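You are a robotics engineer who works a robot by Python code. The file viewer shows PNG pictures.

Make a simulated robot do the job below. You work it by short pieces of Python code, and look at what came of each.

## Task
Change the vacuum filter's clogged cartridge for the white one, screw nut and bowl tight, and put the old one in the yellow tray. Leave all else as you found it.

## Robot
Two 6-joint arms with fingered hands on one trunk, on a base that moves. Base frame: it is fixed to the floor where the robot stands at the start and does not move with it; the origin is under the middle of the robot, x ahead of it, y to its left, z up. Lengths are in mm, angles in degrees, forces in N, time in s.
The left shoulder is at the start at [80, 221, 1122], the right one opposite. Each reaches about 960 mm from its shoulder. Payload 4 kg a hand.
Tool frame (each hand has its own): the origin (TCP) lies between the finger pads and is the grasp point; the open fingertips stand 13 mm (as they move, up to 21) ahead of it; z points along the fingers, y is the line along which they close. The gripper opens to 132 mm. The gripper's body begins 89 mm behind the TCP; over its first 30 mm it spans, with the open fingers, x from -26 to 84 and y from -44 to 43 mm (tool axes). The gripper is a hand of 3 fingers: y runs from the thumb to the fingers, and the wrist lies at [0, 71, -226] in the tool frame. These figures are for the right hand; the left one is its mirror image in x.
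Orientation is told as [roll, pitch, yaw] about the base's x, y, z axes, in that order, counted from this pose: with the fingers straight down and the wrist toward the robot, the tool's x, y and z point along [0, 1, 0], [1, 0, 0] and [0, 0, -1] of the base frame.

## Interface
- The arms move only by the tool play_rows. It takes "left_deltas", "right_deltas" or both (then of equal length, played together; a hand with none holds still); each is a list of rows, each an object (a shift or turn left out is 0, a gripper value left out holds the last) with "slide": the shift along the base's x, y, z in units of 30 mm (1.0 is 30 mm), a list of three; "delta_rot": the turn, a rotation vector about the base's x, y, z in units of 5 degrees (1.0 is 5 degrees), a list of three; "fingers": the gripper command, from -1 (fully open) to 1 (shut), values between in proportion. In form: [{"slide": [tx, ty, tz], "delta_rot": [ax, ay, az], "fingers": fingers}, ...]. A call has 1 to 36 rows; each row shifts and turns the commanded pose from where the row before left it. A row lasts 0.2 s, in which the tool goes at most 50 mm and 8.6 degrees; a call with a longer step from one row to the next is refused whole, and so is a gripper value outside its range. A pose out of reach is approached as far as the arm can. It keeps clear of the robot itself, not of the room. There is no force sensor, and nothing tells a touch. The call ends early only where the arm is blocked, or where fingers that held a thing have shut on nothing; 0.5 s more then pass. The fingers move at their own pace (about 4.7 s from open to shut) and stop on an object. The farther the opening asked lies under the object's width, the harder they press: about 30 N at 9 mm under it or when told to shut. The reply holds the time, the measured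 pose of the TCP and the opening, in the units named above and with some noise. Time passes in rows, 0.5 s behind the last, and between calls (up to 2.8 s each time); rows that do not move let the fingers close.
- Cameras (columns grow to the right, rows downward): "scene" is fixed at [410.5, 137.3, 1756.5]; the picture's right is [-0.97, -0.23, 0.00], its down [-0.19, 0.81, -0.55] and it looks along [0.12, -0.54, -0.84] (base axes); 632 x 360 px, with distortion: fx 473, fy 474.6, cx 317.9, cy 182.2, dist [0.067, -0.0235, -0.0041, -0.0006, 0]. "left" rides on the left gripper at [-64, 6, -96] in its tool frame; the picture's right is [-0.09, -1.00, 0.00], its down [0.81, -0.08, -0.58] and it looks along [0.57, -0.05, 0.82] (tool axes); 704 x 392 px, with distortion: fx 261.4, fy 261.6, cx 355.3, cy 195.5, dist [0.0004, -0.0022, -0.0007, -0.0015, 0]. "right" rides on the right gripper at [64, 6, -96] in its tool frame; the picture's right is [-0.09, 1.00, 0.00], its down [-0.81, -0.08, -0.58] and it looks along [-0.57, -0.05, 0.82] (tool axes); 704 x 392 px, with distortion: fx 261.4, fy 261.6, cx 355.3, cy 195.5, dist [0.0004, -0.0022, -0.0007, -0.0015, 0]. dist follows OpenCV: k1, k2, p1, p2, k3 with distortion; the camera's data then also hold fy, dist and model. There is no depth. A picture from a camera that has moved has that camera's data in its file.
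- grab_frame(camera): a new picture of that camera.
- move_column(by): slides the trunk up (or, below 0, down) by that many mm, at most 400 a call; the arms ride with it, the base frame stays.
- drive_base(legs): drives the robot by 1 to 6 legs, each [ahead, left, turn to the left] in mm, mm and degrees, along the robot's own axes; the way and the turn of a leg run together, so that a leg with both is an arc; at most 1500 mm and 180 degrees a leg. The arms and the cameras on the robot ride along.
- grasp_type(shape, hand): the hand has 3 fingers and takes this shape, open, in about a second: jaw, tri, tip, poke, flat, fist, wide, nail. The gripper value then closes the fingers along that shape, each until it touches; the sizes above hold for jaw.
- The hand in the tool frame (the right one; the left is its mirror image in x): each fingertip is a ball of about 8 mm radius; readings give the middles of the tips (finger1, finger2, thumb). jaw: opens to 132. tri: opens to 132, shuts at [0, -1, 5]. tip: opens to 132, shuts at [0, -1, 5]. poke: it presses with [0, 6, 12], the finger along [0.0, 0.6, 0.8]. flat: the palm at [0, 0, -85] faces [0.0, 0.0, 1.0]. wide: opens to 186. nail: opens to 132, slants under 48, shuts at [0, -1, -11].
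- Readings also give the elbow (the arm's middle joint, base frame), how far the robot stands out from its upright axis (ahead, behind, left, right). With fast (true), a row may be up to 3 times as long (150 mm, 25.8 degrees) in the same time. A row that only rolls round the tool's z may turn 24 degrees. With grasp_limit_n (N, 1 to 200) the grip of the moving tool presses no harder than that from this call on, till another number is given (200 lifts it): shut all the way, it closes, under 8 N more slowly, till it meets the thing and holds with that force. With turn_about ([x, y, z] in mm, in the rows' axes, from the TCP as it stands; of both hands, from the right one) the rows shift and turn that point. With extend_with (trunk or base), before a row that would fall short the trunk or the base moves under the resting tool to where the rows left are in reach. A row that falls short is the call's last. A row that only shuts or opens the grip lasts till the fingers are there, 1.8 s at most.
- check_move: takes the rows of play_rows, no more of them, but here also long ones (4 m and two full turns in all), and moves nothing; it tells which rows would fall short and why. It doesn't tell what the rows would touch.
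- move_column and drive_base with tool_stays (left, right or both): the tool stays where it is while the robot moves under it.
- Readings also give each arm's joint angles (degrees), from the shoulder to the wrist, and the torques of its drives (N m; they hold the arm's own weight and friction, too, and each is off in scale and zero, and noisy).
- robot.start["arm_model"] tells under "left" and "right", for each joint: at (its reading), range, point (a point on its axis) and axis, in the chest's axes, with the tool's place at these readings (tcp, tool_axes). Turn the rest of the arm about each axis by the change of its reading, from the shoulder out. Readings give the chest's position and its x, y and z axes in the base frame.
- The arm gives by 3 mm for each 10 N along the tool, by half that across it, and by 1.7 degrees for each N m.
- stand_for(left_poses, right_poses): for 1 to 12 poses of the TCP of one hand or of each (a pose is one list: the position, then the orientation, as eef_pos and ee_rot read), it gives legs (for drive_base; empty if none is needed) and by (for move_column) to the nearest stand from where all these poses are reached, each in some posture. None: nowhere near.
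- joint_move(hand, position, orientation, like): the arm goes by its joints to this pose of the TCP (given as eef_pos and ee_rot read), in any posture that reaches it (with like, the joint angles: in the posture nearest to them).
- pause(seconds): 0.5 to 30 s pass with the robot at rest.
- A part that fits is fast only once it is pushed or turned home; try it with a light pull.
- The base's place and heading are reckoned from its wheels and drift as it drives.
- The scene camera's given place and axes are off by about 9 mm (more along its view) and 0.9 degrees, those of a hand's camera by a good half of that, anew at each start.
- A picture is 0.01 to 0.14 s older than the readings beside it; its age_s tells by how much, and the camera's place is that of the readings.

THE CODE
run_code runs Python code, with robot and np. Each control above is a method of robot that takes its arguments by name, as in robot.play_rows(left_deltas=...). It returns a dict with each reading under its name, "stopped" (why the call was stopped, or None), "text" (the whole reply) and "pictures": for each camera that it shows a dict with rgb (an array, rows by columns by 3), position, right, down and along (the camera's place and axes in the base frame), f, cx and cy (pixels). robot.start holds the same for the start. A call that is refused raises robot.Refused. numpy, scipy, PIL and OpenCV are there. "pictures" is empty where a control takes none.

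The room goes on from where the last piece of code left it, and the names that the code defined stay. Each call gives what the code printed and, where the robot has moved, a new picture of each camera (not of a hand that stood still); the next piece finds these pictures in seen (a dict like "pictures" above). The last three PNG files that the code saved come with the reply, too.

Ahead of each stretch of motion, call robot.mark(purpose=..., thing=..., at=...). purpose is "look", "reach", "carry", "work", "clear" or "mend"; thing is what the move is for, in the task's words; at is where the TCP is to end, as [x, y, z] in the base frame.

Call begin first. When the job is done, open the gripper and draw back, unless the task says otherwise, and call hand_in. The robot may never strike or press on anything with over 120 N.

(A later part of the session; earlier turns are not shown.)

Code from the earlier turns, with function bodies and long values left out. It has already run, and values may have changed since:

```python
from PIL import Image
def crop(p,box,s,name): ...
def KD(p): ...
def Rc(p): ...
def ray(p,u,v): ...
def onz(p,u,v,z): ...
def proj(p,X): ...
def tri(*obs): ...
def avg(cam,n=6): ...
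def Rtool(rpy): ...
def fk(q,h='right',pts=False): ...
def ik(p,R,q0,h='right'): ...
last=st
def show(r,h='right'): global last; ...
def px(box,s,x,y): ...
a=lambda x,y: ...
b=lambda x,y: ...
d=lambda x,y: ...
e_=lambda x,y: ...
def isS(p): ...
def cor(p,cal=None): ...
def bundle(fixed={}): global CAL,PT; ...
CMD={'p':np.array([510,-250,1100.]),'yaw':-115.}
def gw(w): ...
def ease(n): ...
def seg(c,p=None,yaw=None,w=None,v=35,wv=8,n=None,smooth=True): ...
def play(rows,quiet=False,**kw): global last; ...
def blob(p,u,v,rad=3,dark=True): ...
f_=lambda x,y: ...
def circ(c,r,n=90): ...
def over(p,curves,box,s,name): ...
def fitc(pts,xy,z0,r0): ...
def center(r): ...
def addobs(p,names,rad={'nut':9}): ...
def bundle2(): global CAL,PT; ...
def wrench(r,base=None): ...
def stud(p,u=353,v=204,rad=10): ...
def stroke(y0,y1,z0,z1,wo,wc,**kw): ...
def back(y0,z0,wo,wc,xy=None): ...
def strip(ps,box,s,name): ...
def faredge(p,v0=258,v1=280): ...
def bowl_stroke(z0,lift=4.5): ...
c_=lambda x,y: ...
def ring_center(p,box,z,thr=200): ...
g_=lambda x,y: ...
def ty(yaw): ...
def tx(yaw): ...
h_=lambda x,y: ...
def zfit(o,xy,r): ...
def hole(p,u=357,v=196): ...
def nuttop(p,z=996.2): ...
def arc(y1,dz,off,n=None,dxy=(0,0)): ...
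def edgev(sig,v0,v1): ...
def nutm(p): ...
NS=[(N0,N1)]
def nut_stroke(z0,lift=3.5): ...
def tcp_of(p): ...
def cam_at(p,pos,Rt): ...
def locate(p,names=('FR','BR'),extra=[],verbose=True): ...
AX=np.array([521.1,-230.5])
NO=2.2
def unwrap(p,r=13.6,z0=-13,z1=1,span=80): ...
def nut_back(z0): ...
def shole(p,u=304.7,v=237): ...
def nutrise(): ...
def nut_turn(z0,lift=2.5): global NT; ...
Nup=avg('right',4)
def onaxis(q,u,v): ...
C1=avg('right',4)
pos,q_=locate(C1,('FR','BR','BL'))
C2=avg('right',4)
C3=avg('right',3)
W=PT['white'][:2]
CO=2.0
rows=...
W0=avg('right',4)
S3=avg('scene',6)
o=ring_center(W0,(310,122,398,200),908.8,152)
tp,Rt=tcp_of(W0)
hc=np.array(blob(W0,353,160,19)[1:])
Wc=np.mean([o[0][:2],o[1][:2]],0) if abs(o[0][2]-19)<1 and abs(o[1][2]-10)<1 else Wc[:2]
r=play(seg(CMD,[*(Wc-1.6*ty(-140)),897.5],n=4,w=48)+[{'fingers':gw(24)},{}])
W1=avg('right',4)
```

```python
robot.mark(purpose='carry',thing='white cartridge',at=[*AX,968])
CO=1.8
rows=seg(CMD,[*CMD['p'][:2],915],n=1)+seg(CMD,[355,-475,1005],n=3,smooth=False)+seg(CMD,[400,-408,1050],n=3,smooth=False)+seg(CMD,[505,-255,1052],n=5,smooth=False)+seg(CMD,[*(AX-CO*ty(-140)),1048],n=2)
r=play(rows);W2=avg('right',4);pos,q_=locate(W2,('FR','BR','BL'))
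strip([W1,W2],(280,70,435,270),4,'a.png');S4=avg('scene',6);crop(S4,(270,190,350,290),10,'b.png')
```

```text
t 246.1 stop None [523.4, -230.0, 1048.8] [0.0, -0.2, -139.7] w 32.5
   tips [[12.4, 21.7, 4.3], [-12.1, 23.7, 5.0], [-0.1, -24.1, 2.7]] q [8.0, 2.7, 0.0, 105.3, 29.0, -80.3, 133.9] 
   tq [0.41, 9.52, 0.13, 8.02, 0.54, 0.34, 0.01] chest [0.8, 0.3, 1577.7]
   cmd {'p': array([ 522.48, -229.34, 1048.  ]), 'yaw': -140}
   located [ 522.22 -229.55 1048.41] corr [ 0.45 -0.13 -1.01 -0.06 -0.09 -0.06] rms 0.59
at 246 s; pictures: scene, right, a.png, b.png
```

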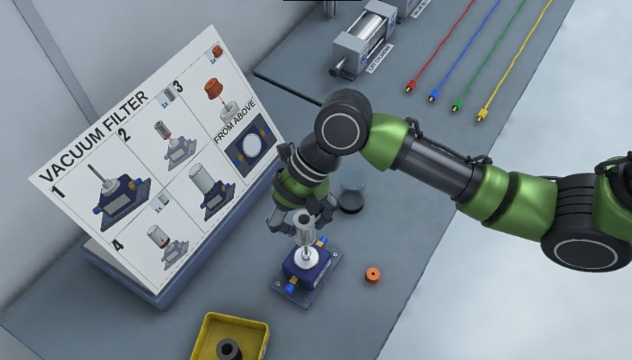

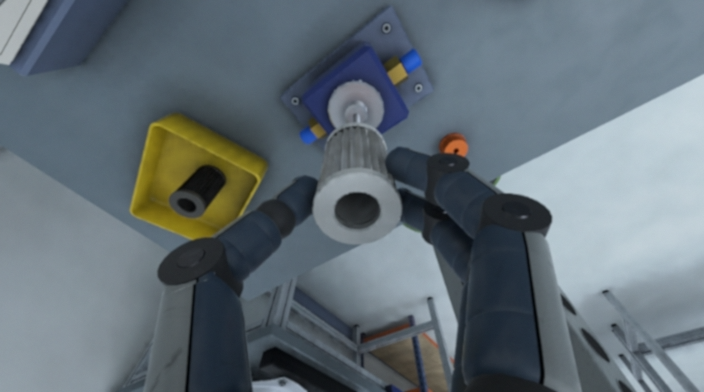

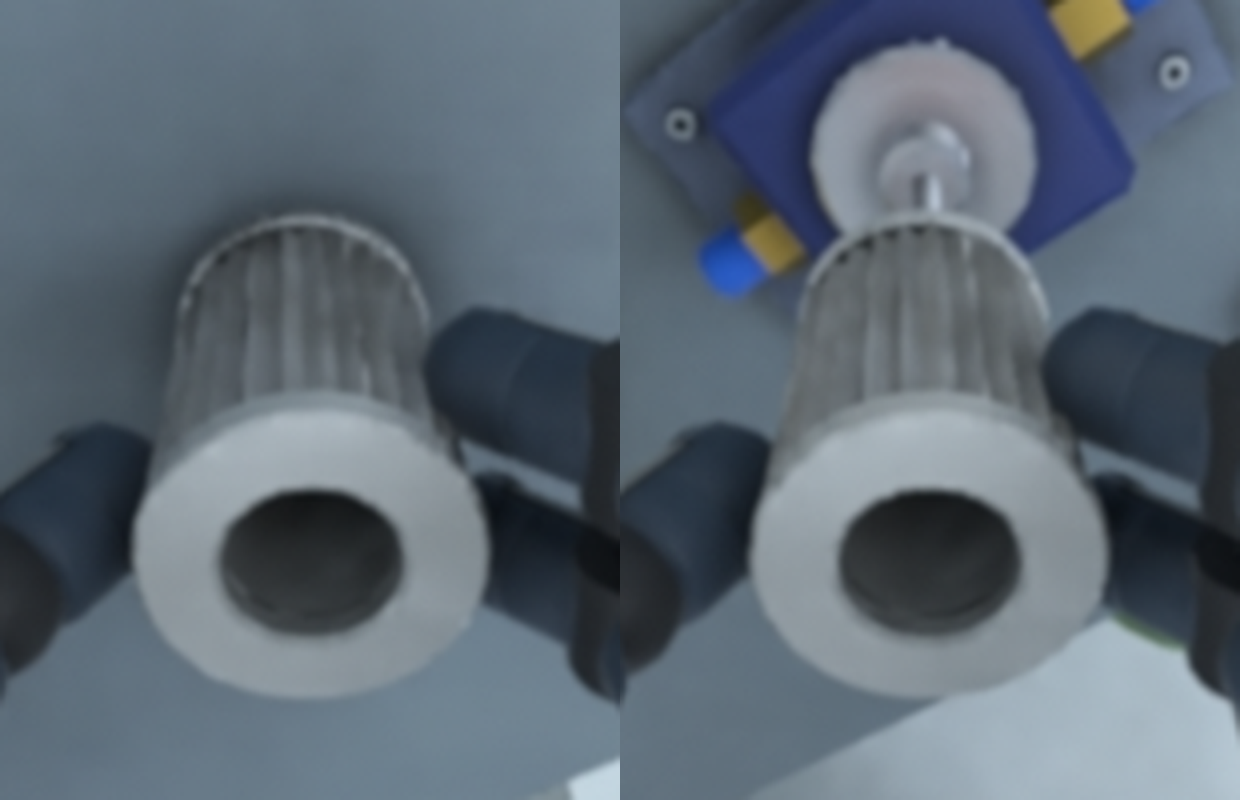

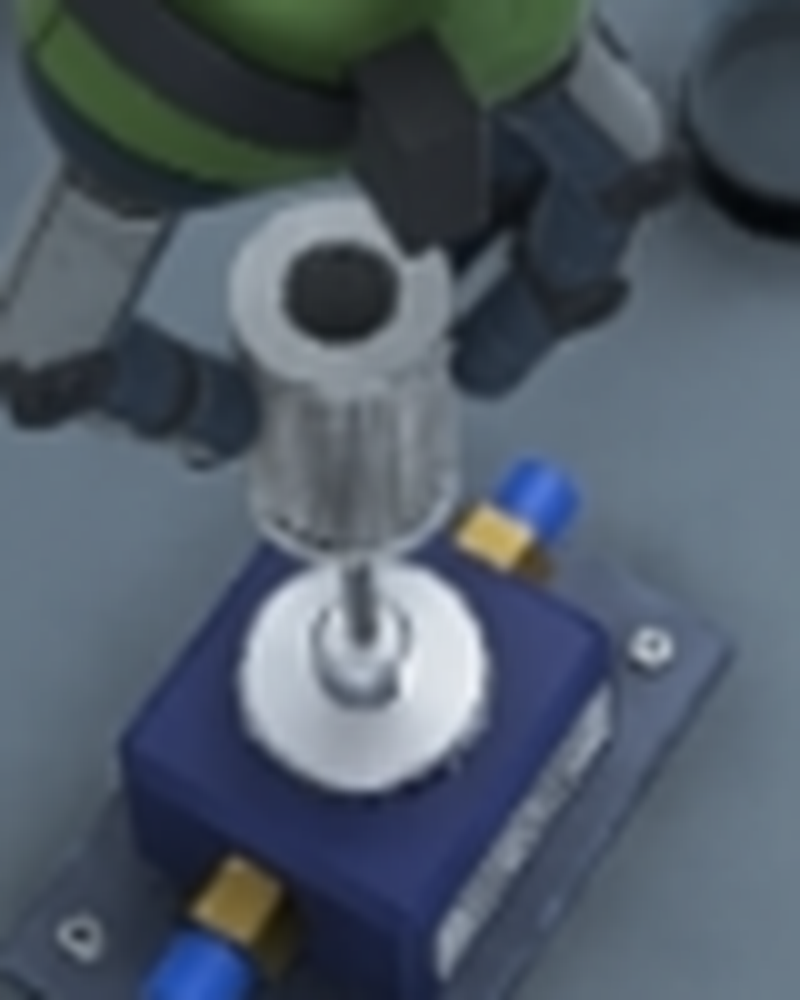

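```python
CMD['p']=pos.copy()
r=play(seg(CMD,[522.4,-230.0,985],n=5));W3=avg('right',4);pos,q_=locate(W3,('FR','BR','BL'))
zb=pos[2]-49
over(q_,[circ([*AX,zb],19),circ([*AX,zb+60],19),circ([*AX,918.5],24.5)],(280,90,435,260),6,'a.png')
```

```text
t 247.5 stop None [522.2, -231.2, 985.0] [0.0, -0.2, -139.7] w 32.5
   tips [[12.4, 21.7, 4.3], [-12.1, 23.7, 5.0], [-0.1, -24.1, 2.7]] q [8.0, 1.6, 0.0, 95.8, 30.3, -71.2, 128.5] 
   tq [-0.49, 9.01, 0.59, 7.8, 0.54, 0.42, -0.01] chest [0.7, 0.2, 1577.7]
   cmd {'p': array([ 522.4, -230. ,  985. ]), 'yaw': -140}
   located [ 522.36 -229.99  984.89] corr [ 0.17 -0.38 -0.39 -0.07 -0.02  0.04] rms 0.28
at 248 s; pictures: scene, right, a.png
```

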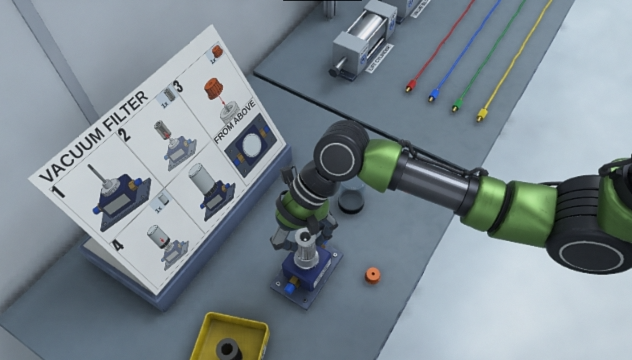

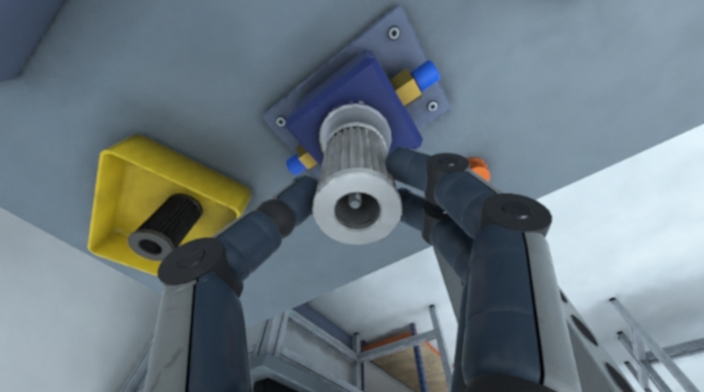

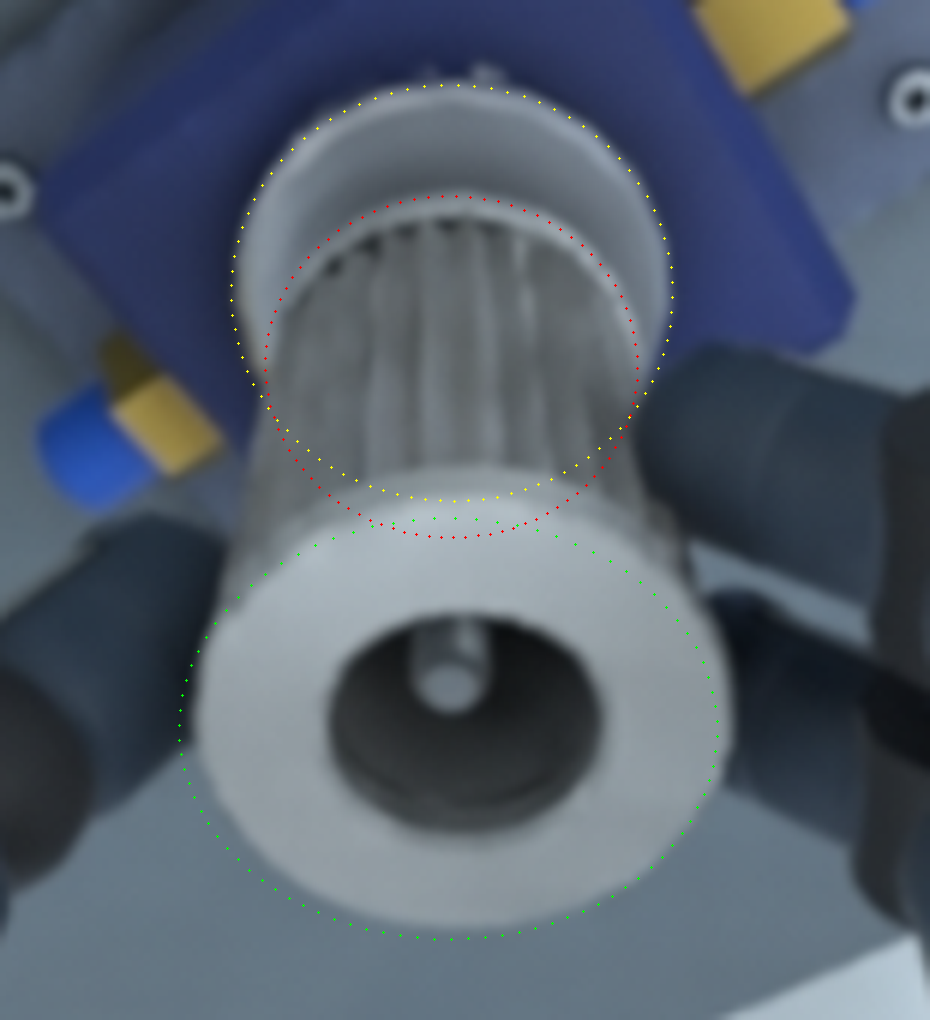

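```python
r=play(seg(CMD,[522.4,-229.7,964.5],n=4));W4=avg('right',4);pos,q_=locate(W4,('FR','BR','BL'))
over(q_,[circ([*AX,919],19),circ([*AX,979.2],19),circ([*AX,918.5],24.5)],(280,90,435,260),6,'a.png')
```

```text
t 248.8 stop None [523.7, -229.5, 966.9] [0.1, -0.2, -139.7] w 33.0
   tips [[11.9, 22.6, 3.5], [-12.1, 23.7, 5.0], [0.2, -23.7, 3.0]] q [8.0, 1.7, 0.0, 92.7, 30.9, -68.5, 126.8] 
   tq [0.01, 8.07, 0.29, 6.08, 0.06, 0.41, -0.05] chest [1.4, 0.5, 1577.8]
   cmd {'p': array([ 522.4, -229.7,  964.5]), 'yaw': -140}
   located [ 522.68 -229.07  966.85] corr [-0.23  0.12  0.1   0.03  0.03  0.1 ] rms 0.21
at 249 s; pictures: scene, right, a.png
```

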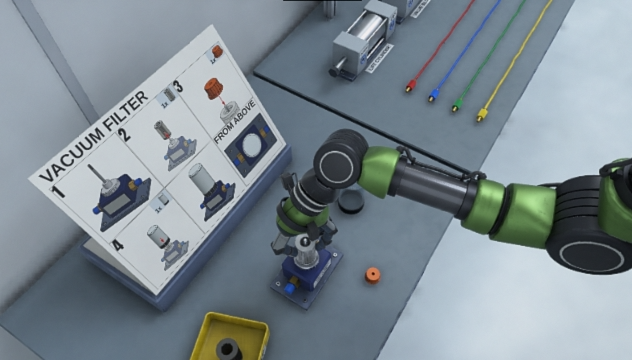

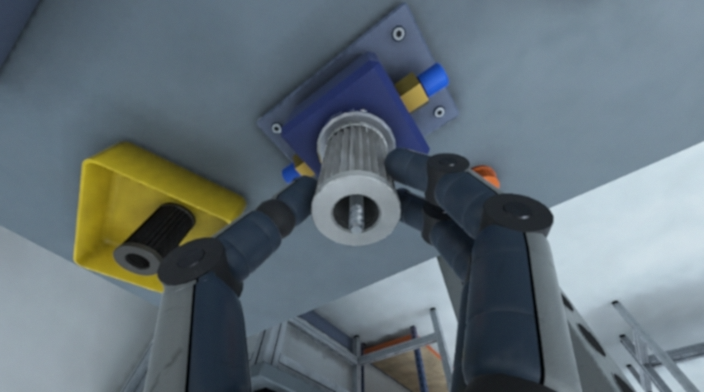

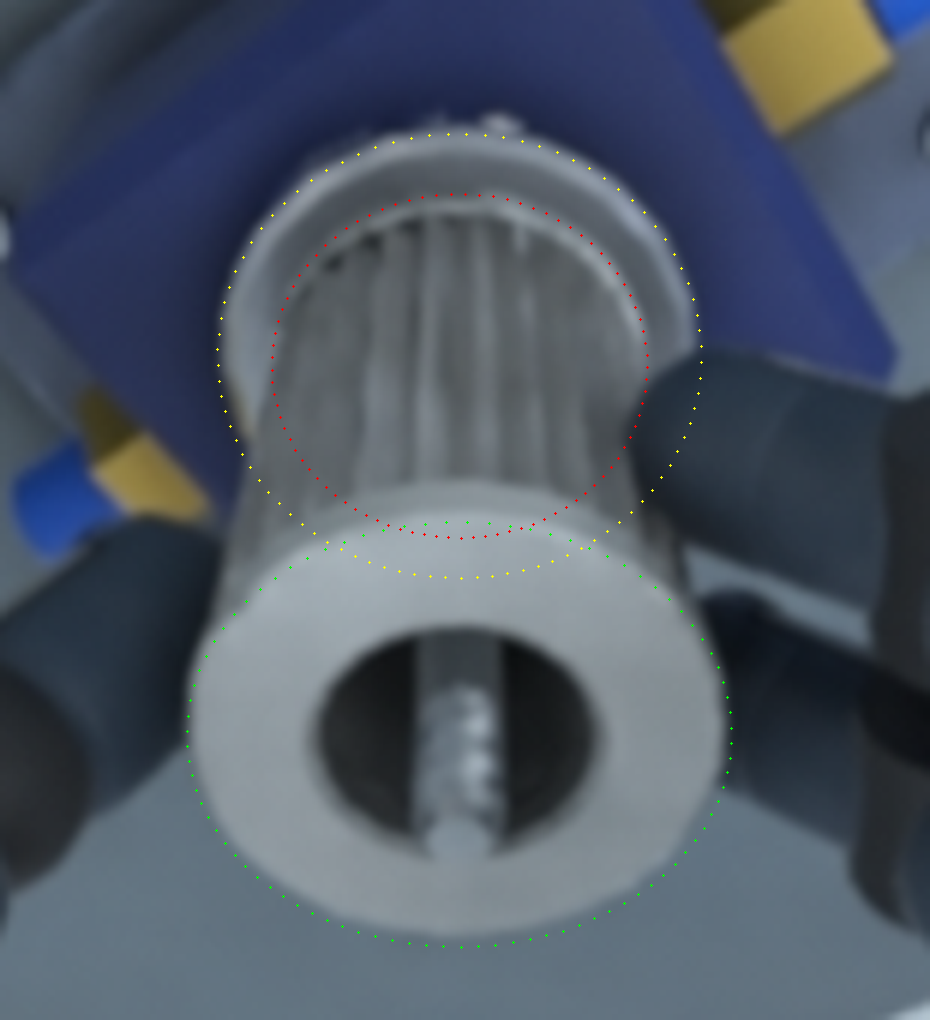

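```python
CMD['p']=np.array([522.5,-229.4,965.5])
robot.mark(purpose='clear',thing='white cartridge',at=[*AX,1015])
r=play([{'fingers':gw(54)}]+seg(CMD,[522.5,-229.4,1015],n=3));W5=avg('right',4);pos,q_=locate(W5,('FR','BR','BL'))
over(q_,[circ([*AX,919],19),circ([*AX,979.2],19),circ([*AX,918.5],24.5)],(300,80,415,210),6,'a.png')
CMD['p']=pos.copy()
NP=np.array([388.8,-246.4])
robot.mark(purpose='reach',thing='nut',at=[*NP,866])
rows=seg(CMD,[440,-239,1015],n=3)+seg(CMD,[397,-244,975],n=2,w=42)+seg(CMD,[*(NP-NO*ty(-140)),885],n=4)
r=play(rows);Nn=avg('right',4);crop(Nn,(290,110,425,230),6,'b.png')
```

```text
t 250.9 stop None [523.1, -230.3, 1013.9] [0.1, -0.2, -139.7] w 53.6
   tips [[12.9, 35.0, 4.9], [-12.0, 33.8, 4.7], [0.3, -36.1, 4.3]] q [7.9, 1.9, 0.0, 100.4, 29.6, -75.2, 131.0] 
   tq [0.42, 10.09, 0.23, 7.93, 0.42, 0.22, 0.08] chest [1.2, 0.4, 1577.5]
   cmd {'p': array([ 522.5, -229.4, 1015. ]), 'yaw': -140}
   located [ 522.98 -229.53 1013.79] corr [ 0.28  0.35 -0.47  0.07 -0.06 -0.02] rms 0.33
t 254.0 stop None [392.5, -246.8, 884.8] [0.0, -0.2, -139.7] w 42.1
   tips [[12.0, 29.0, 4.3], [-11.6, 29.8, 4.6], [-0.5, -29.9, 3.6]] q [15.1, -15.5, 0.0, 95.8, 37.1, -60.8, 111.6] 
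   tq [-0.72, 4.09, 0.37, 7.1, 0.43, 0.22, 0.09] chest [0.8, 0.1, 1577.2]
   cmd {'p': array([ 390.49, -244.99,  885.  ]), 'yaw': -140}
at 254 s; pictures: scene, right, a.png, b.png
```

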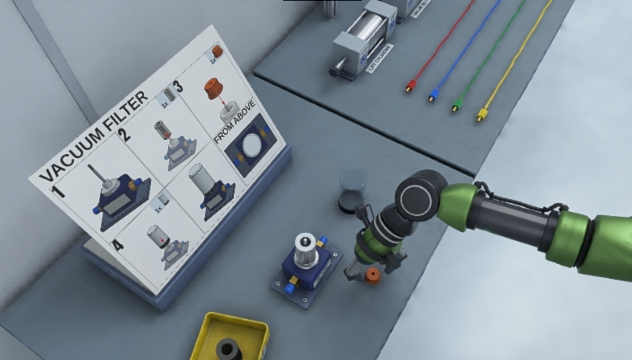

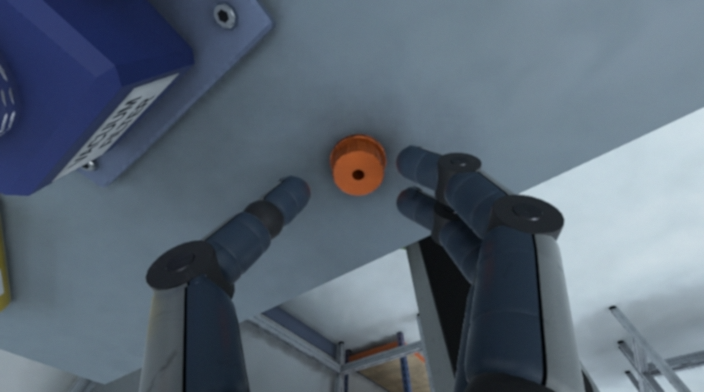

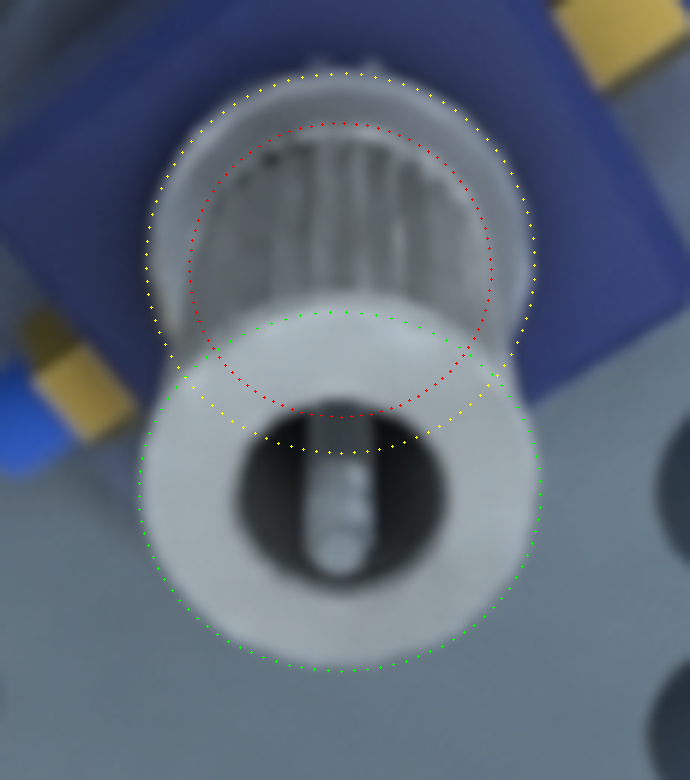

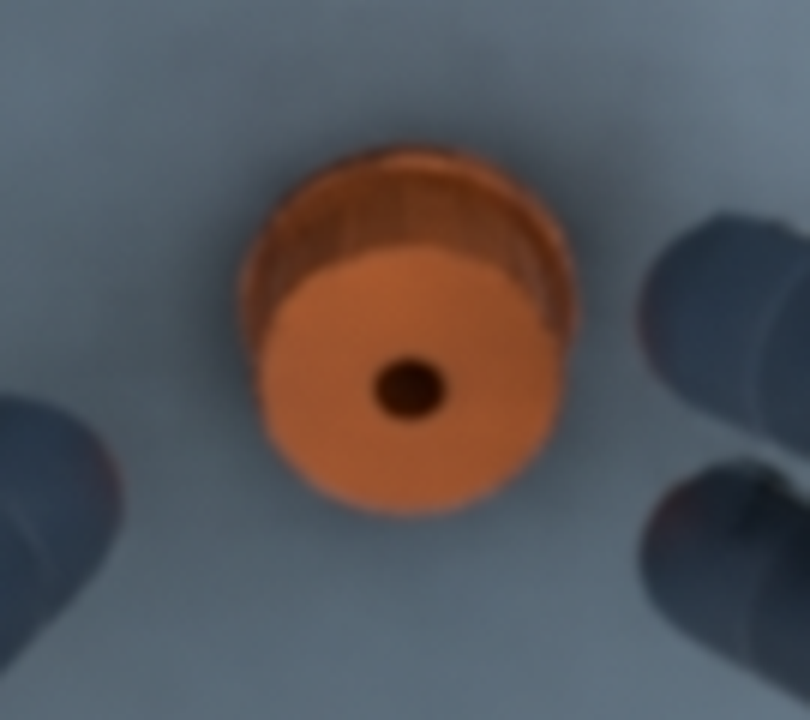

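```python
def intool(p,uv,zrel):
    # point on the pixel's ray at tool z = zrel, in the tool frame
    q=cor(cam_at(p,np.zeros(3),np.eye(3)));o,dv=ray(q,*uv);return o+dv*(zrel-o[2])/dv[2]
for p,ztop in [(Nn,864),(Nup,864)]:
    tp,_=tcp_of(p);h=hole(p,358,174 if p is Nn else 165);print(tp,h,intool(p,h,tp[2]-ztop),onz(cor(p),*h,ztop))
print('grips',[intool(p,hole(p),1.3)[:2] for pr in NS[-4:] for p in pr])
s=avg('scene',6);sh=shole(S4,373.3,273.8);print(tri((cor(S4),*sh),(cor(Nn),*hole(Nn,358,174)),(cor(Nup),*hole(Nup,358,165)),(cor(W2),*blob(W2,456,149,4)[1:])))
```

```text
[ 390.94 -245.46  886.72] [357.99 174.3 ] [-0.63  2.97 22.72] [ 388.18 -246.97  864.  ]
[ 390.53 -243.6   895.35] [358.02 164.9 ] [ 0.33  3.09 31.35] [ 388.24 -245.89  864.  ]
grips [array([-0.29,  2.68]), array([0.26, 2.32]), array([0.21, 2.41]), array([0.6 , 2.25]), array([0.02, 2.75]), array([0.45, 2.6 ]), array([0.16, 2.8 ]), array([0.07, 4.04])]
(array([ 388.41, -246.09,  865.22]), [0.6, 1.3, 0.4, 1.9])
at 254 s; pictures: none, as the robot has not moved
```

```python
r=play(seg(CMD,[*(CMD['p'][:2]+.6*ty(-140)+.3*tx(-140)),865.3],n=3,w=34)+[{'fingers':gw(12)},{},{}],grasp_limit_n=9);center(r);Ng=avg('right',4)
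strip([NS[3][0],Ng],(300,130,410,235),5,'a.png');print(hole(Ng))
```

```text
t 256.2 stop None [391.6, -245.3, 865.2] [0.0, -0.2, -139.7] w 19.9
   tips [[12.2, 18.5, 5.1], [-11.9, 17.3, 4.9], [0.4, -17.2, 3.1]] q [15.2, -14.6, 0.0, 91.7, 38.3, -58.2, 109.2] 
   tq [-0.05, 3.51, 0.65, 7.09, 0.49, 0.16, 0.1] chest [0.9, 0.1, 1577.2]
   cmd {'p': array([ 390.22, -245.6 ,  865.3 ]), 'yaw': -140}
   centre tool [0.92 2.43] R 11.6 world [ 390.33 -247.58  860.21]
[358.3  195.21]
at 256 s; pictures: scene, right, a.png
```

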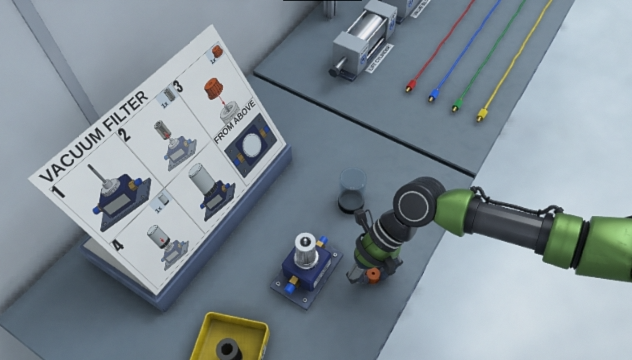

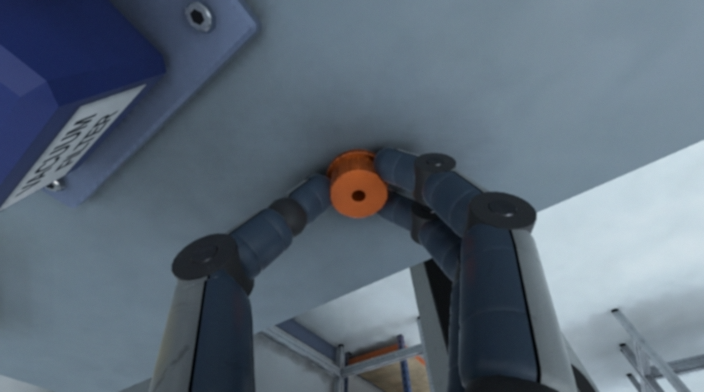

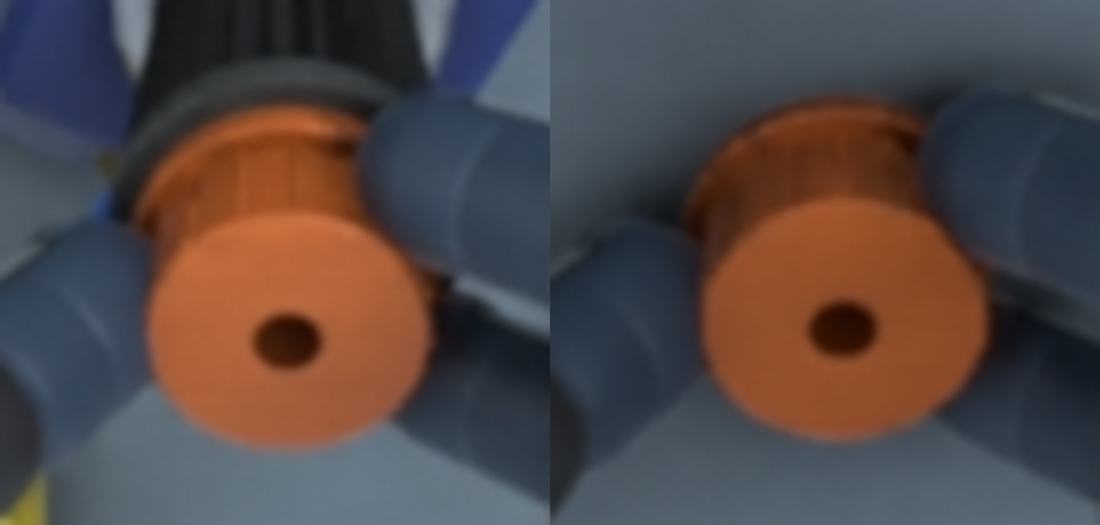

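```python
robot.mark(purpose='carry',thing='nut',at=[*AX,1002])
CMD['p']=np.array([390.8,-245.6,865.3]);NO=2.4
rows=seg(CMD,[390.8,-245.6,880],n=1)+seg(CMD,[400,-244,975],-125,n=3,smooth=False)+seg(CMD,[440,-239,1022],-110,n=2)+seg(CMD,[505,-230,1022],-87,n=3,smooth=False)+seg(CMD,[*(AX-NO*ty(-78)),1011],-78,n=2)
r=play(rows);Nh=avg('right',5);pos,q_=locate(Nh,('BL','FL','BR'));print(hole(Nh))
strip([Ng,Nh],(300,110,410,235),5,'a.png');S4=avg('scene',6);crop(S4,(275,205,340,275),12,'b.png')
zt_=pos[2]-1.8
over(q_,[circ([*AX,zt_],13.5),circ([*AX,zt_-16],16),circ([*AX,979.2],19),circ([*AX,zt_],2.8,20)],(305,110,405,230),8,'c.png')
```

```text
t 259.7 stop None [521.6, -228.7, 1010.7] [-0.2, 0.0, -78.1] w 19.9
   tips [[12.2, 18.5, 5.1], [-11.9, 17.3, 4.9], [0.4, -17.2, 3.1]] q [9.6, 12.4, 0.0, 86.9, 39.8, -111.0, 79.3] 
   tq [0.59, 12.11, 0.19, 7.33, 0.57, -0.23, -0.03] chest [1.9, -0.3, 1576.5]
   cmd {'p': array([ 520.6 , -228.15, 1011.  ]), 'yaw': -78}
   located [ 519.56 -228.24 1011.68] corr [ 0.55  0.81  0.44  0.19 -0.12 -0.  ] rms 0.58
[358.03 195.1 ]
at 260 s; pictures: scene, right, a.png, b.png, c.png
```

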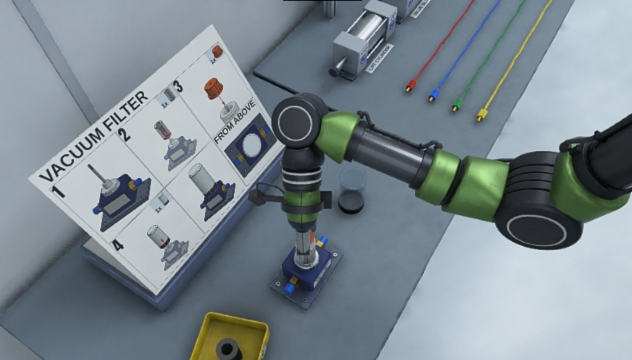

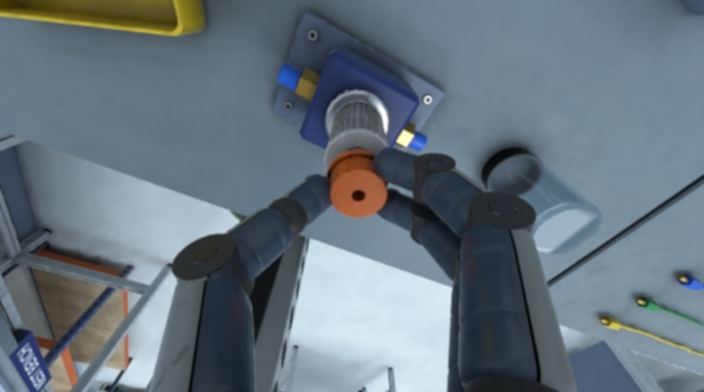

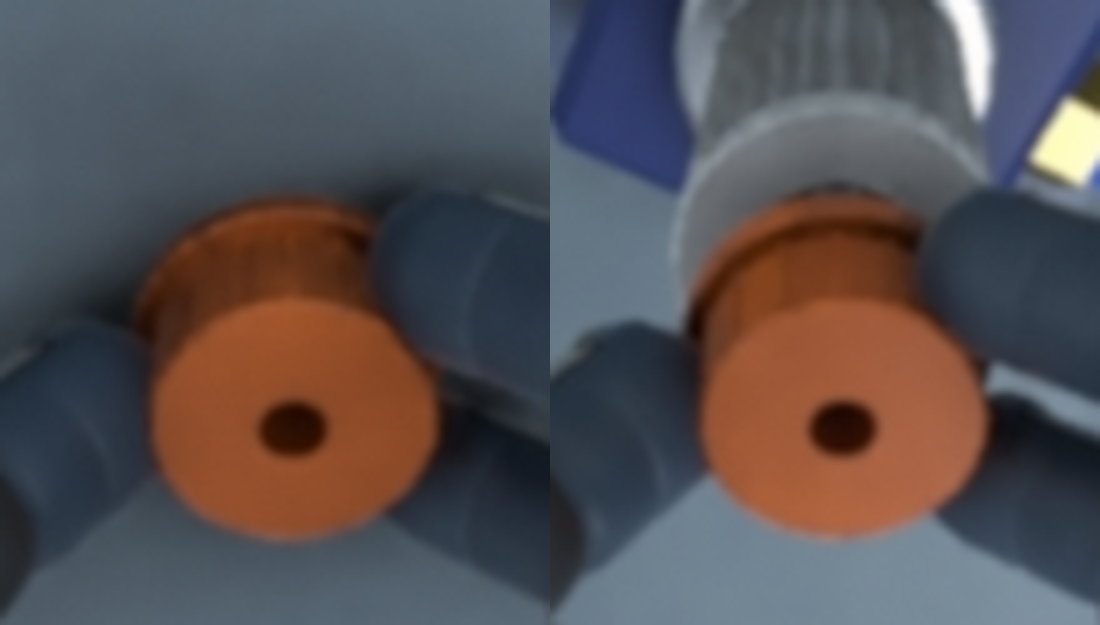

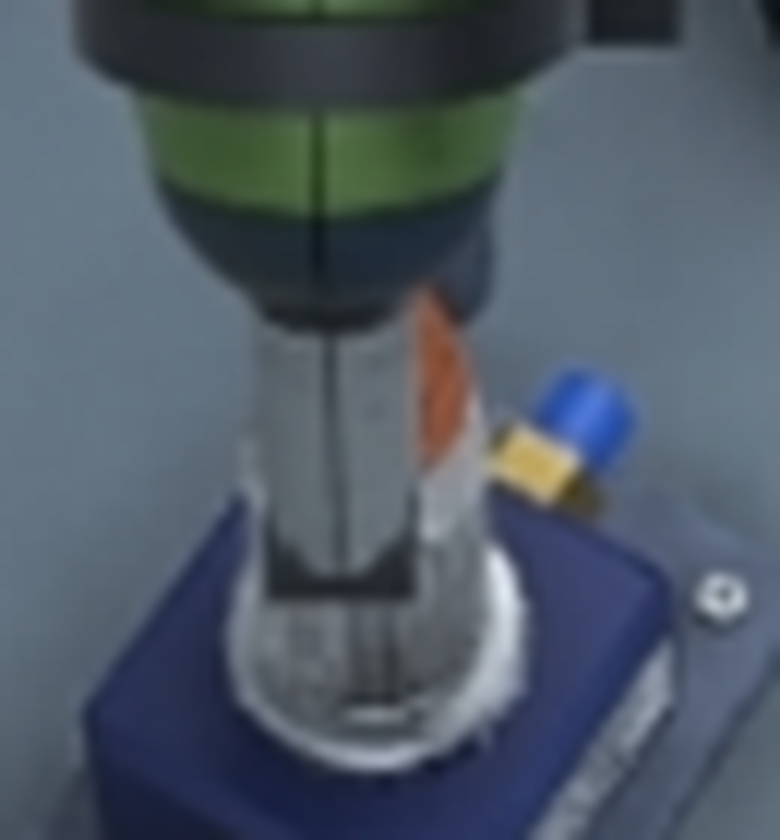

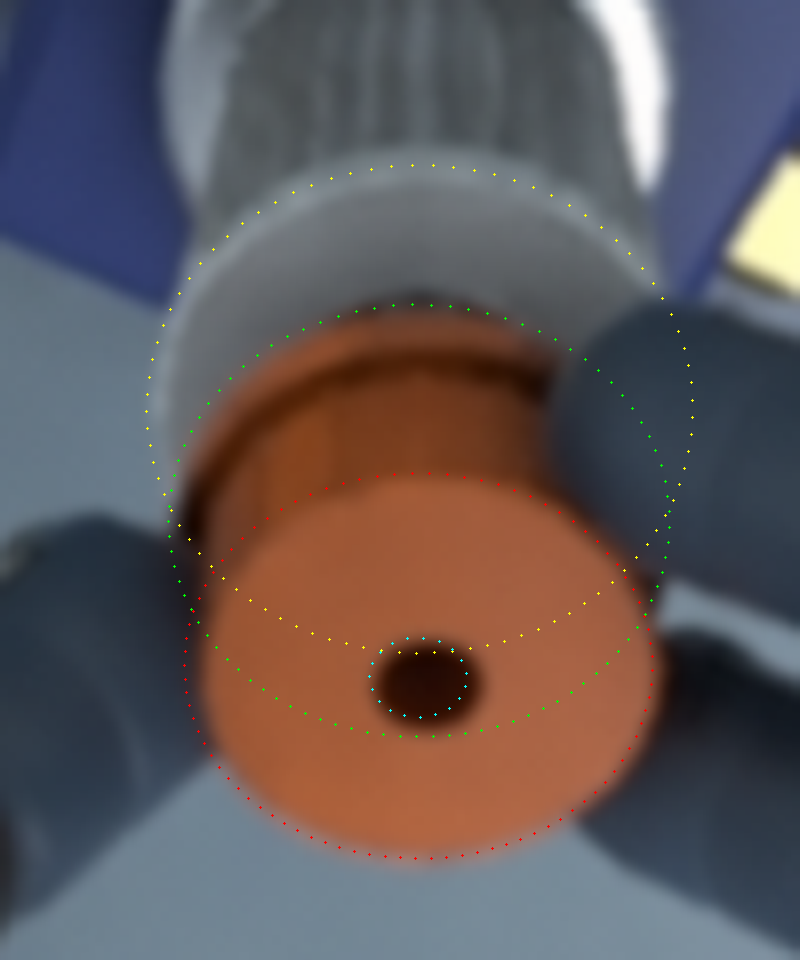

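```python
CMD['p']=np.array([520.1,-228.2,1011.2])
r=play(seg(CMD,[520.4,-227.7,1008],-76,n=1)+seg(CMD,[520.3,-227.7,1000.3],-73,n=3));Ni=avg('right',5);pos,q_=locate(Ni,('BL','FL','BR'));print(hole(Ni),onaxis(q_,*hole(Ni)))
over(q_,[circ([*AX,1000.5],13.5),circ([*AX,984.5],16),circ([*AX,979.2],19),circ([*AX,1000.5],2.8,20)],(305,110,405,230),8,'c.png')
```

```text
t 260.9 stop None [520.0, -228.2, 1000.6] [0.1, 0.0, -72.8] w 19.9
   tips [[12.2, 18.5, 5.1], [-11.9, 17.3, 4.9], [-0.3, -18.1, 4.2]] q [9.2, 13.1, 0.0, 84.2, 38.5, -112.3, 73.8] 
   tq [-1.53, 12.29, 0.15, 6.42, 0.79, -0.19, -0.01] chest [1.5, -0.4, 1576.5]
   cmd {'p': array([ 520.3, -227.7, 1000.3]), 'yaw': -73}
   located [ 519.49 -228.07 1002.01] corr [-0.15  0.54  0.07  0.05  0.   -0.01] rms 0.33
[357.33 195.04] [ 521.09 -230.46 1000.51]
at 261 s; pictures: scene, right, c.png
```

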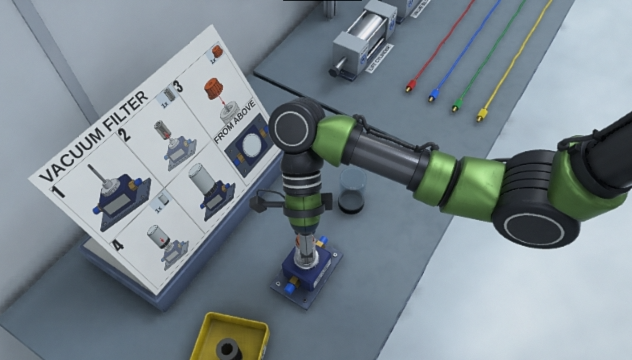

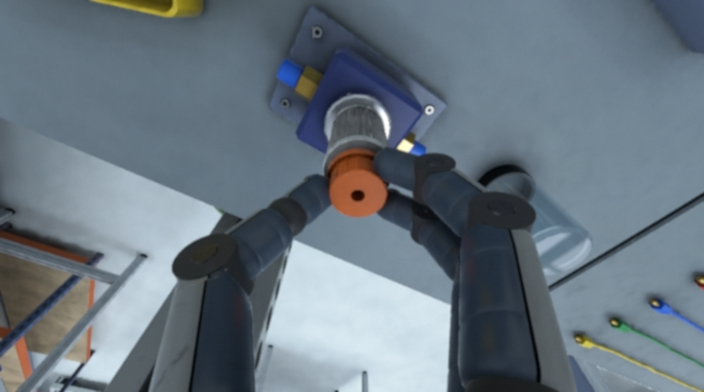

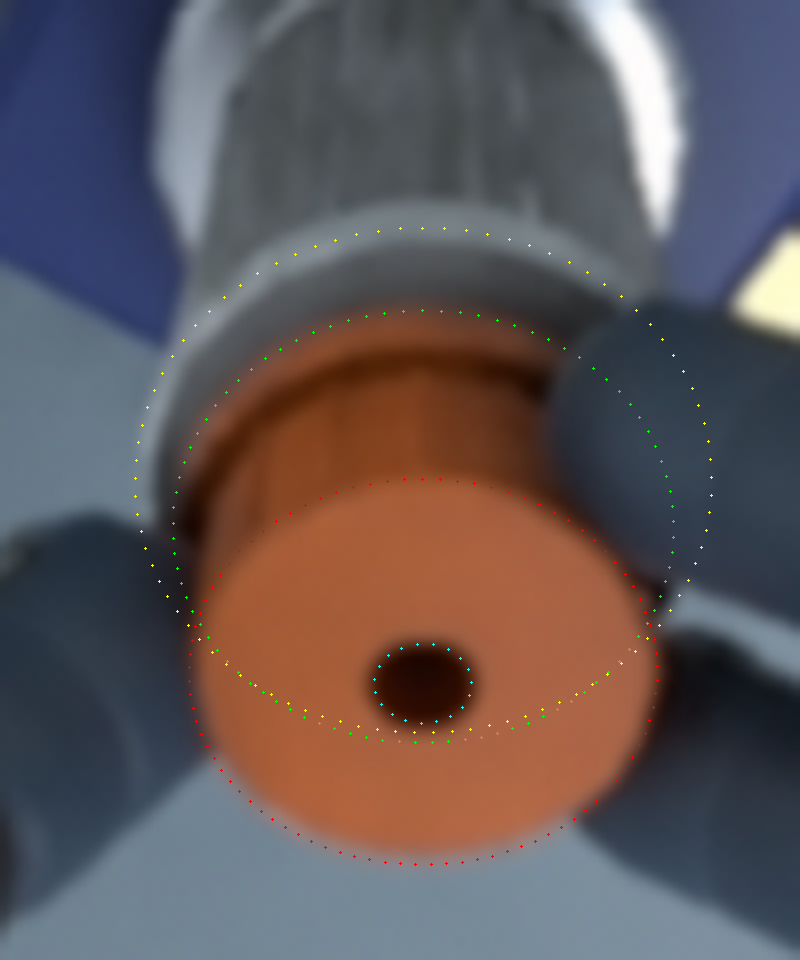

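```python
robot.mark(purpose='work',thing='nut',at=[*AX,1001])
r=play(arc(-168,-1,NO));Nj=avg('right',5);pos,q_=locate(Nj);print(hole(Nj),onaxis(q_,*hole(Nj)));nutrise()
strip([Ni,Nj],(290,100,425,240),4,'a.png')
```

```text
t 264.0 stop None [523.1, -229.2, 999.8] [0.1, 0.0, -167.8] w 20.6
   tips [[12.2, 18.5, 5.1], [-12.0, 16.9, 4.9], [-0.3, -18.1, 4.2]] q [3.5, -1.0, 0.0, 101.3, 11.3, -61.8, 162.3] 
   tq [0.12, 7.82, 0.22, 7.43, 0.44, 0.52, 0.07] chest [0.7, -0.4, 1577.7]
   cmd {'p': array([ 523.35, -229.5 ,  999.3 ]), 'yaw': np.float64(-168.0)}
   located [ 522.96 -229.18 1001.16] corr [ 0.39  0.04  0.1   0.   -0.07  0.02] rms 0.23
[357.2  195.71] [ 520.5  -230.57 1000.21]
scene hole [304.71 236.25] rise 3.32
at 264 s; pictures: scene, right, a.png
```

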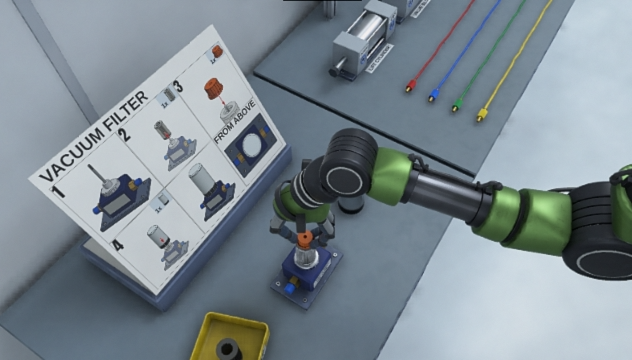

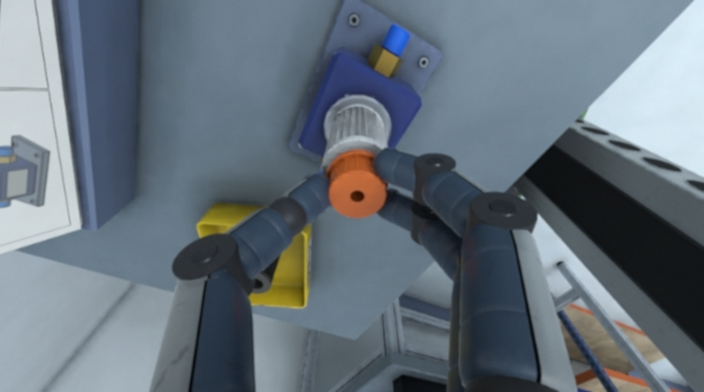

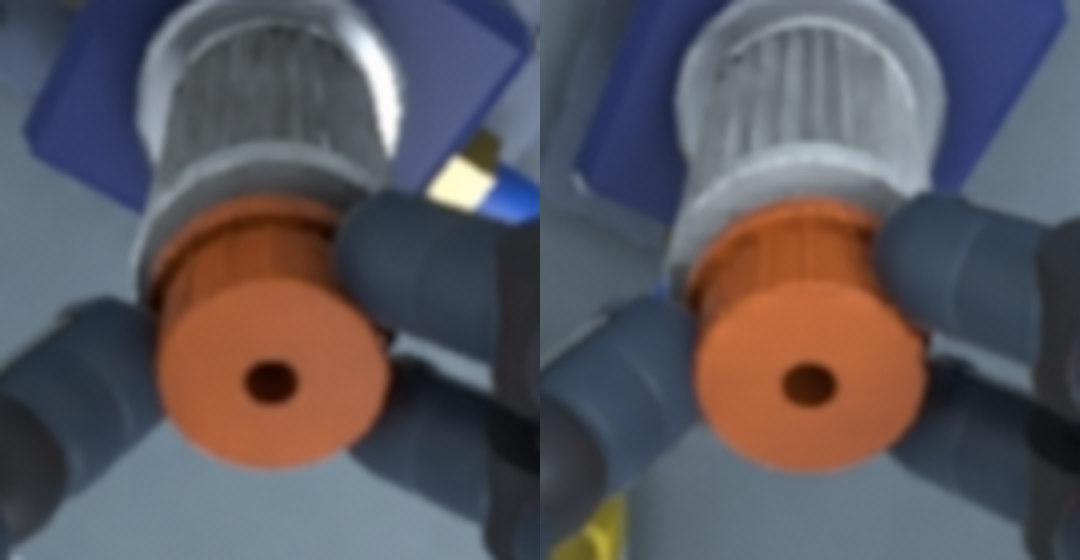

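```python
NH=3.6;NC=[]
def nut_cw(zrel=1.9,**kw):
    global NH
    z0=996.4+NH+zrel
    robot.mark(purpose='work',thing='nut',at=[*AX,z0])
    r=play(back(-71,z0,36,12,AX-NO*ty(-71))[:-1],quiet=True);Ro=avg('right',3)
    if r['stopped']: return
    pos,_=locate(Ro,('BL','FL','BR'),extra=[(PT['nut']+[0,0,NH],hole(Ro),.4)],verbose=False);print('open',pos,hole(Ro));CMD['p']=.7*pos+.3*CMD['p']
    r=play(seg(CMD,[*(AX-NO*ty(-71)),z0],n=1,w=12)+[{'fingers':gw(12)},{},{}],quiet=True,**kw);Ra=avg('right',3);print('  grip',r['right_eef_pos'],r['right_gripper_width'],r['right_joint torques'],hole(Ra))
    r=play(arc(-168,-.6,NO),quiet=True);Rb=avg('right',3);print('  end ',r['right_eef_pos'],r['right_ee_rot'],r['right_gripper_width'],r['right_joint torques'],hole(Rb))
    NC.append((Ro,Ra,Rb));pos,q=locate(Rb,verbose=False);hz=onaxis(q,*hole(Rb))[2]-996.7;sr=nutrise();NH=max(0,.6*(NH-.27)+.3*sr+.1*hz);print('  hand cam rise',round(hz,2),'NH',round(NH,2))
for k in range(3):
    nut_cw(grasp_limit_n=12)
    if last['stopped']: break
strip(list(NC[-1]),(290,100,425,240),3,'a.png')
```

```text
open [ 519.56 -228.01 1002.11] [357.32 194.7 ]
  grip [521.6, -229.1, 1001.0] 21.7 [0.42, 13.72, 0.3, 8.41, 0.58, -0.43, 0.13] [356.84 195.96]
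  end  [524.1, -230.6, 1000.6] [-0.2, -0.3, -167.7] 21.3 [-0.2, 11.81, 0.37, 10.14, -0.04, 1.1, 0.0] [357.64 195.96]
scene hole [304.74 236.27] rise 3.24
  hand cam rise 3.92 NH 3.36
open [ 519.93 -228.05 1002.56] [357.29 194.5 ]
  grip [521.5, -229.2, 1002.3] 21.8 [-0.52, 12.84, 0.55, 7.29, 0.68, -0.15, 0.0] [356.4  194.86]
  end  [524.4, -229.7, 1000.5] [0.0, -0.3, -167.9] 21.0 [-0.13, 10.4, 0.19, 7.67, -0.05, 0.8, -0.03] [357.61 194.94]
scene hole [304.73 236.32] rise 3.05
  hand cam rise 2.53 NH 3.02
open [ 520.49 -228.21 1002.42] [356.57 194.98]
  grip [521.9, -228.0, 999.9] 20.1 [0.58, 13.2, 0.53, 7.57, 0.6, -0.13, 0.03] [356.57 196.9 ]
  end  [524.3, -229.2, 999.3] [-0.3, 0.0, -167.5] 20.0 [-0.61, 8.73, 0.16, 8.57, 0.19, 0.61, 0.13] [357.49 197.32]
scene hole [304.69 236.33] rise 3.05
  hand cam rise 2.59 NH 2.82
at 287 s; pictures: scene, a.png
```

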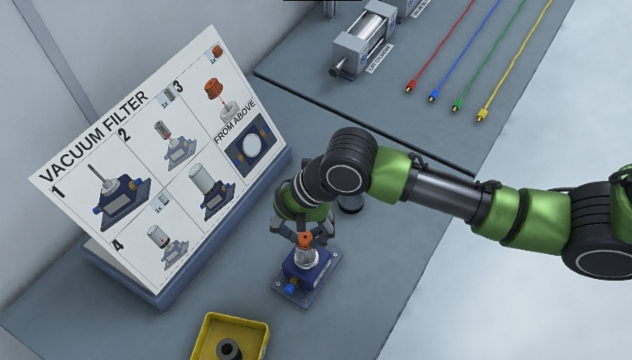

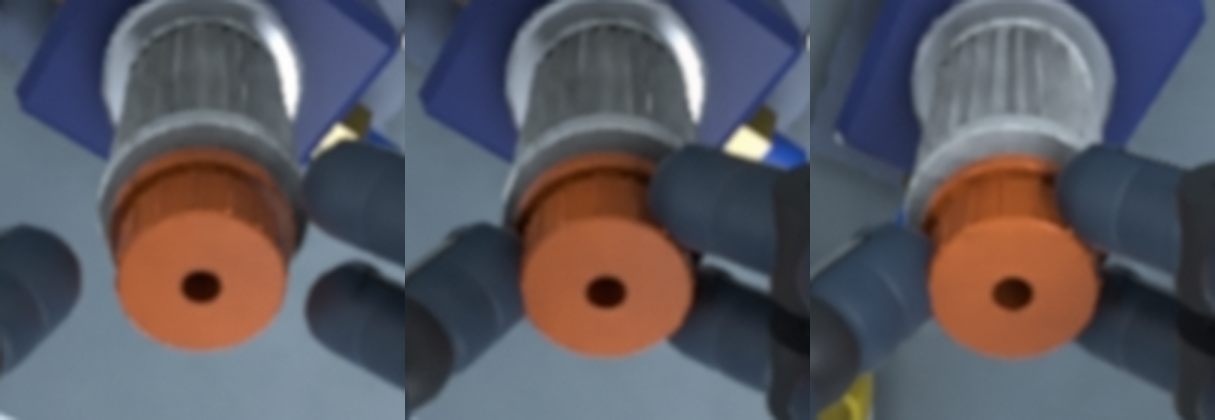

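```python
def gap(p):
    h=hole(p);u=int(round(h[0]));im=p['rgb'].astype(float)[:,u-5:u+6].mean(1)
    fl=edgev(im[:,0]-im[:,2],138,160);return round(fl-edgev(im[:,2],128,int(fl)-5),2),round(fl-edgev(-im[:,2],int(fl)-13,int(fl)-4),2)
print(gap(Ni),gap(Nj))
for t3 in NC: print([gap(p) for p in t3])
Image.fromarray(np.vstack([unwrap(p) for p in [Nj]+[t3[2] for t3 in NC]+[t3[0] for t3 in NC]])).save('b.png')
```

```text
(np.float64(13.52), np.float64(8.37)) (np.float64(13.86), np.float64(8.36))
[(np.float64(12.88), np.float64(7.91)), (np.float64(12.83), np.float64(7.63)), (np.float64(13.4), np.float64(7.95))]
[(np.float64(13.2), np.float64(8.23)), (np.float64(13.18), np.float64(7.95)), (np.float64(13.34), np.float64(7.78))]
[(np.float64(12.58), np.float64(7.65)), (np.float64(12.92), np.float64(7.65)), (np.float64(13.07), np.float64(7.8))]
[ 520.5  -230.57 1000.21] -83.4
[ 520.83 -230.54 1000.62] -82.4
[ 520.47 -230.58  999.23] -83.0
[ 520.96 -230.52  999.29] -82.7
[ 520.94 -229.87 1000.1 ] 14.1
[ 521.08 -230.43 1000.18] 14.0
[ 521.01 -230.14  999.02] 13.9
at 287 s; pictures: b.png
```

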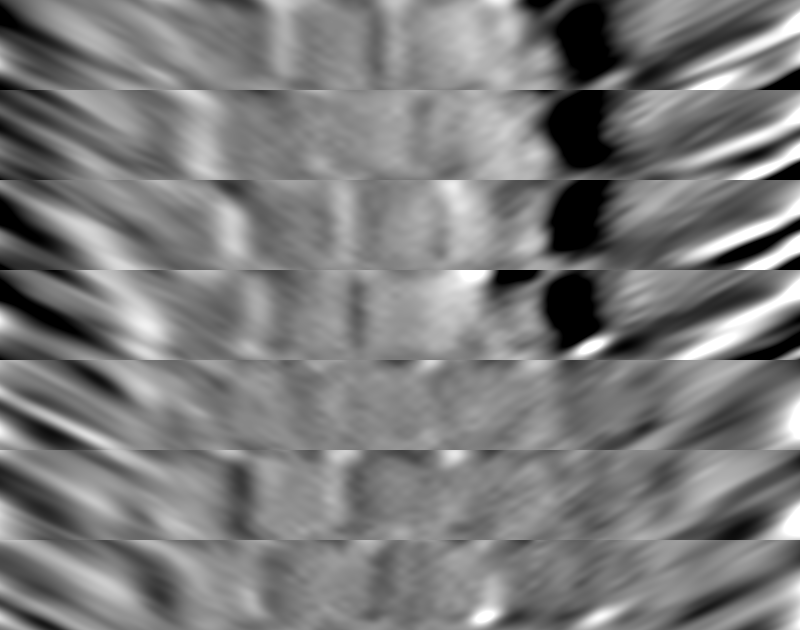

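```python
for k in range(4):
    nut_cw(2.2);print('  gap',gap(NC[-1][2]))
    if last['stopped'] or abs(hole(NC[-1][2])[1]-hole(NC[-1][1])[1])>2.5: break
strip(list(NC[-1]),(290,100,425,240),3,'a.png')
```

```text
open [ 520.43 -228.55 1001.76] [356.17 195.39]
  grip [521.3, -229.7, 998.7] 22.4 [0.15, 13.71, 0.19, 8.2, 0.57, -0.05, 0.0] [356.3  195.51]
  end  [524.6, -230.1, 999.5] [-0.3, -0.2, -167.6] 22.4 [1.5, 9.79, -0.02, 8.65, -0.45, 0.79, -0.26] [357.12 195.7 ]
scene hole [304.68 236.45] rise 2.55
  hand cam rise 2.78 NH 2.57
  gap (np.float64(12.81), np.float64(7.13))
open [ 519.91 -227.95 1001.35] [357.41 194.93]
  grip [521.0, -229.0, 1000.2] 20.3 [0.16, 13.03, 0.62, 7.65, 0.47, -0.13, 0.09] [356.86 194.78]
  end  [523.9, -230.4, 999.8] [0.0, 0.1, -167.5] 20.0 [1.85, 9.81, 0.74, 8.88, -0.36, 0.92, -0.2] [357.61 195.46]
scene hole [304.71 236.54] rise 2.21
  hand cam rise 1.87 NH 2.23
  gap (np.float64(12.36), np.float64(6.81))
open [ 520.43 -228.8  1001.64] [355.56 194.71]
  grip [521.3, -229.0, 999.4] 23.0 [-0.08, 12.79, 0.53, 7.74, 0.59, -0.2, 0.03] [356.63 196.77]
  end  [523.4, -230.5, 999.6] [-0.2, -0.4, -167.4] 22.4 [-0.01, 9.45, 0.34, 8.25, 0.05, 0.36, 0.1] [357.04 197.02]
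scene hole [304.71 236.62] rise 1.89
  hand cam rise 2.17 NH 1.96
  gap (np.float64(12.71), np.float64(7.25))
open [ 519.29 -228.29  999.69] [356.95 194.97]
  grip [521.7, -229.0, 996.7] 21.3 [0.29, 13.49, 0.43, 7.96, 0.61, 0.02, 0.0] [356.26 197.15]
  end  [525.0, -230.0, 999.0] [0.0, -0.3, -167.4] 20.8 [-0.67, 10.4, 0.18, 9.48, 0.32, 1.28, 0.04] [357.95 197.1 ]
scene hole [304.7  236.69] rise 1.63
  hand cam rise 1.3 NH 1.63
  gap (np.float64(12.45), np.float64(7.02))
at 318 s; pictures: scene, a.png
```

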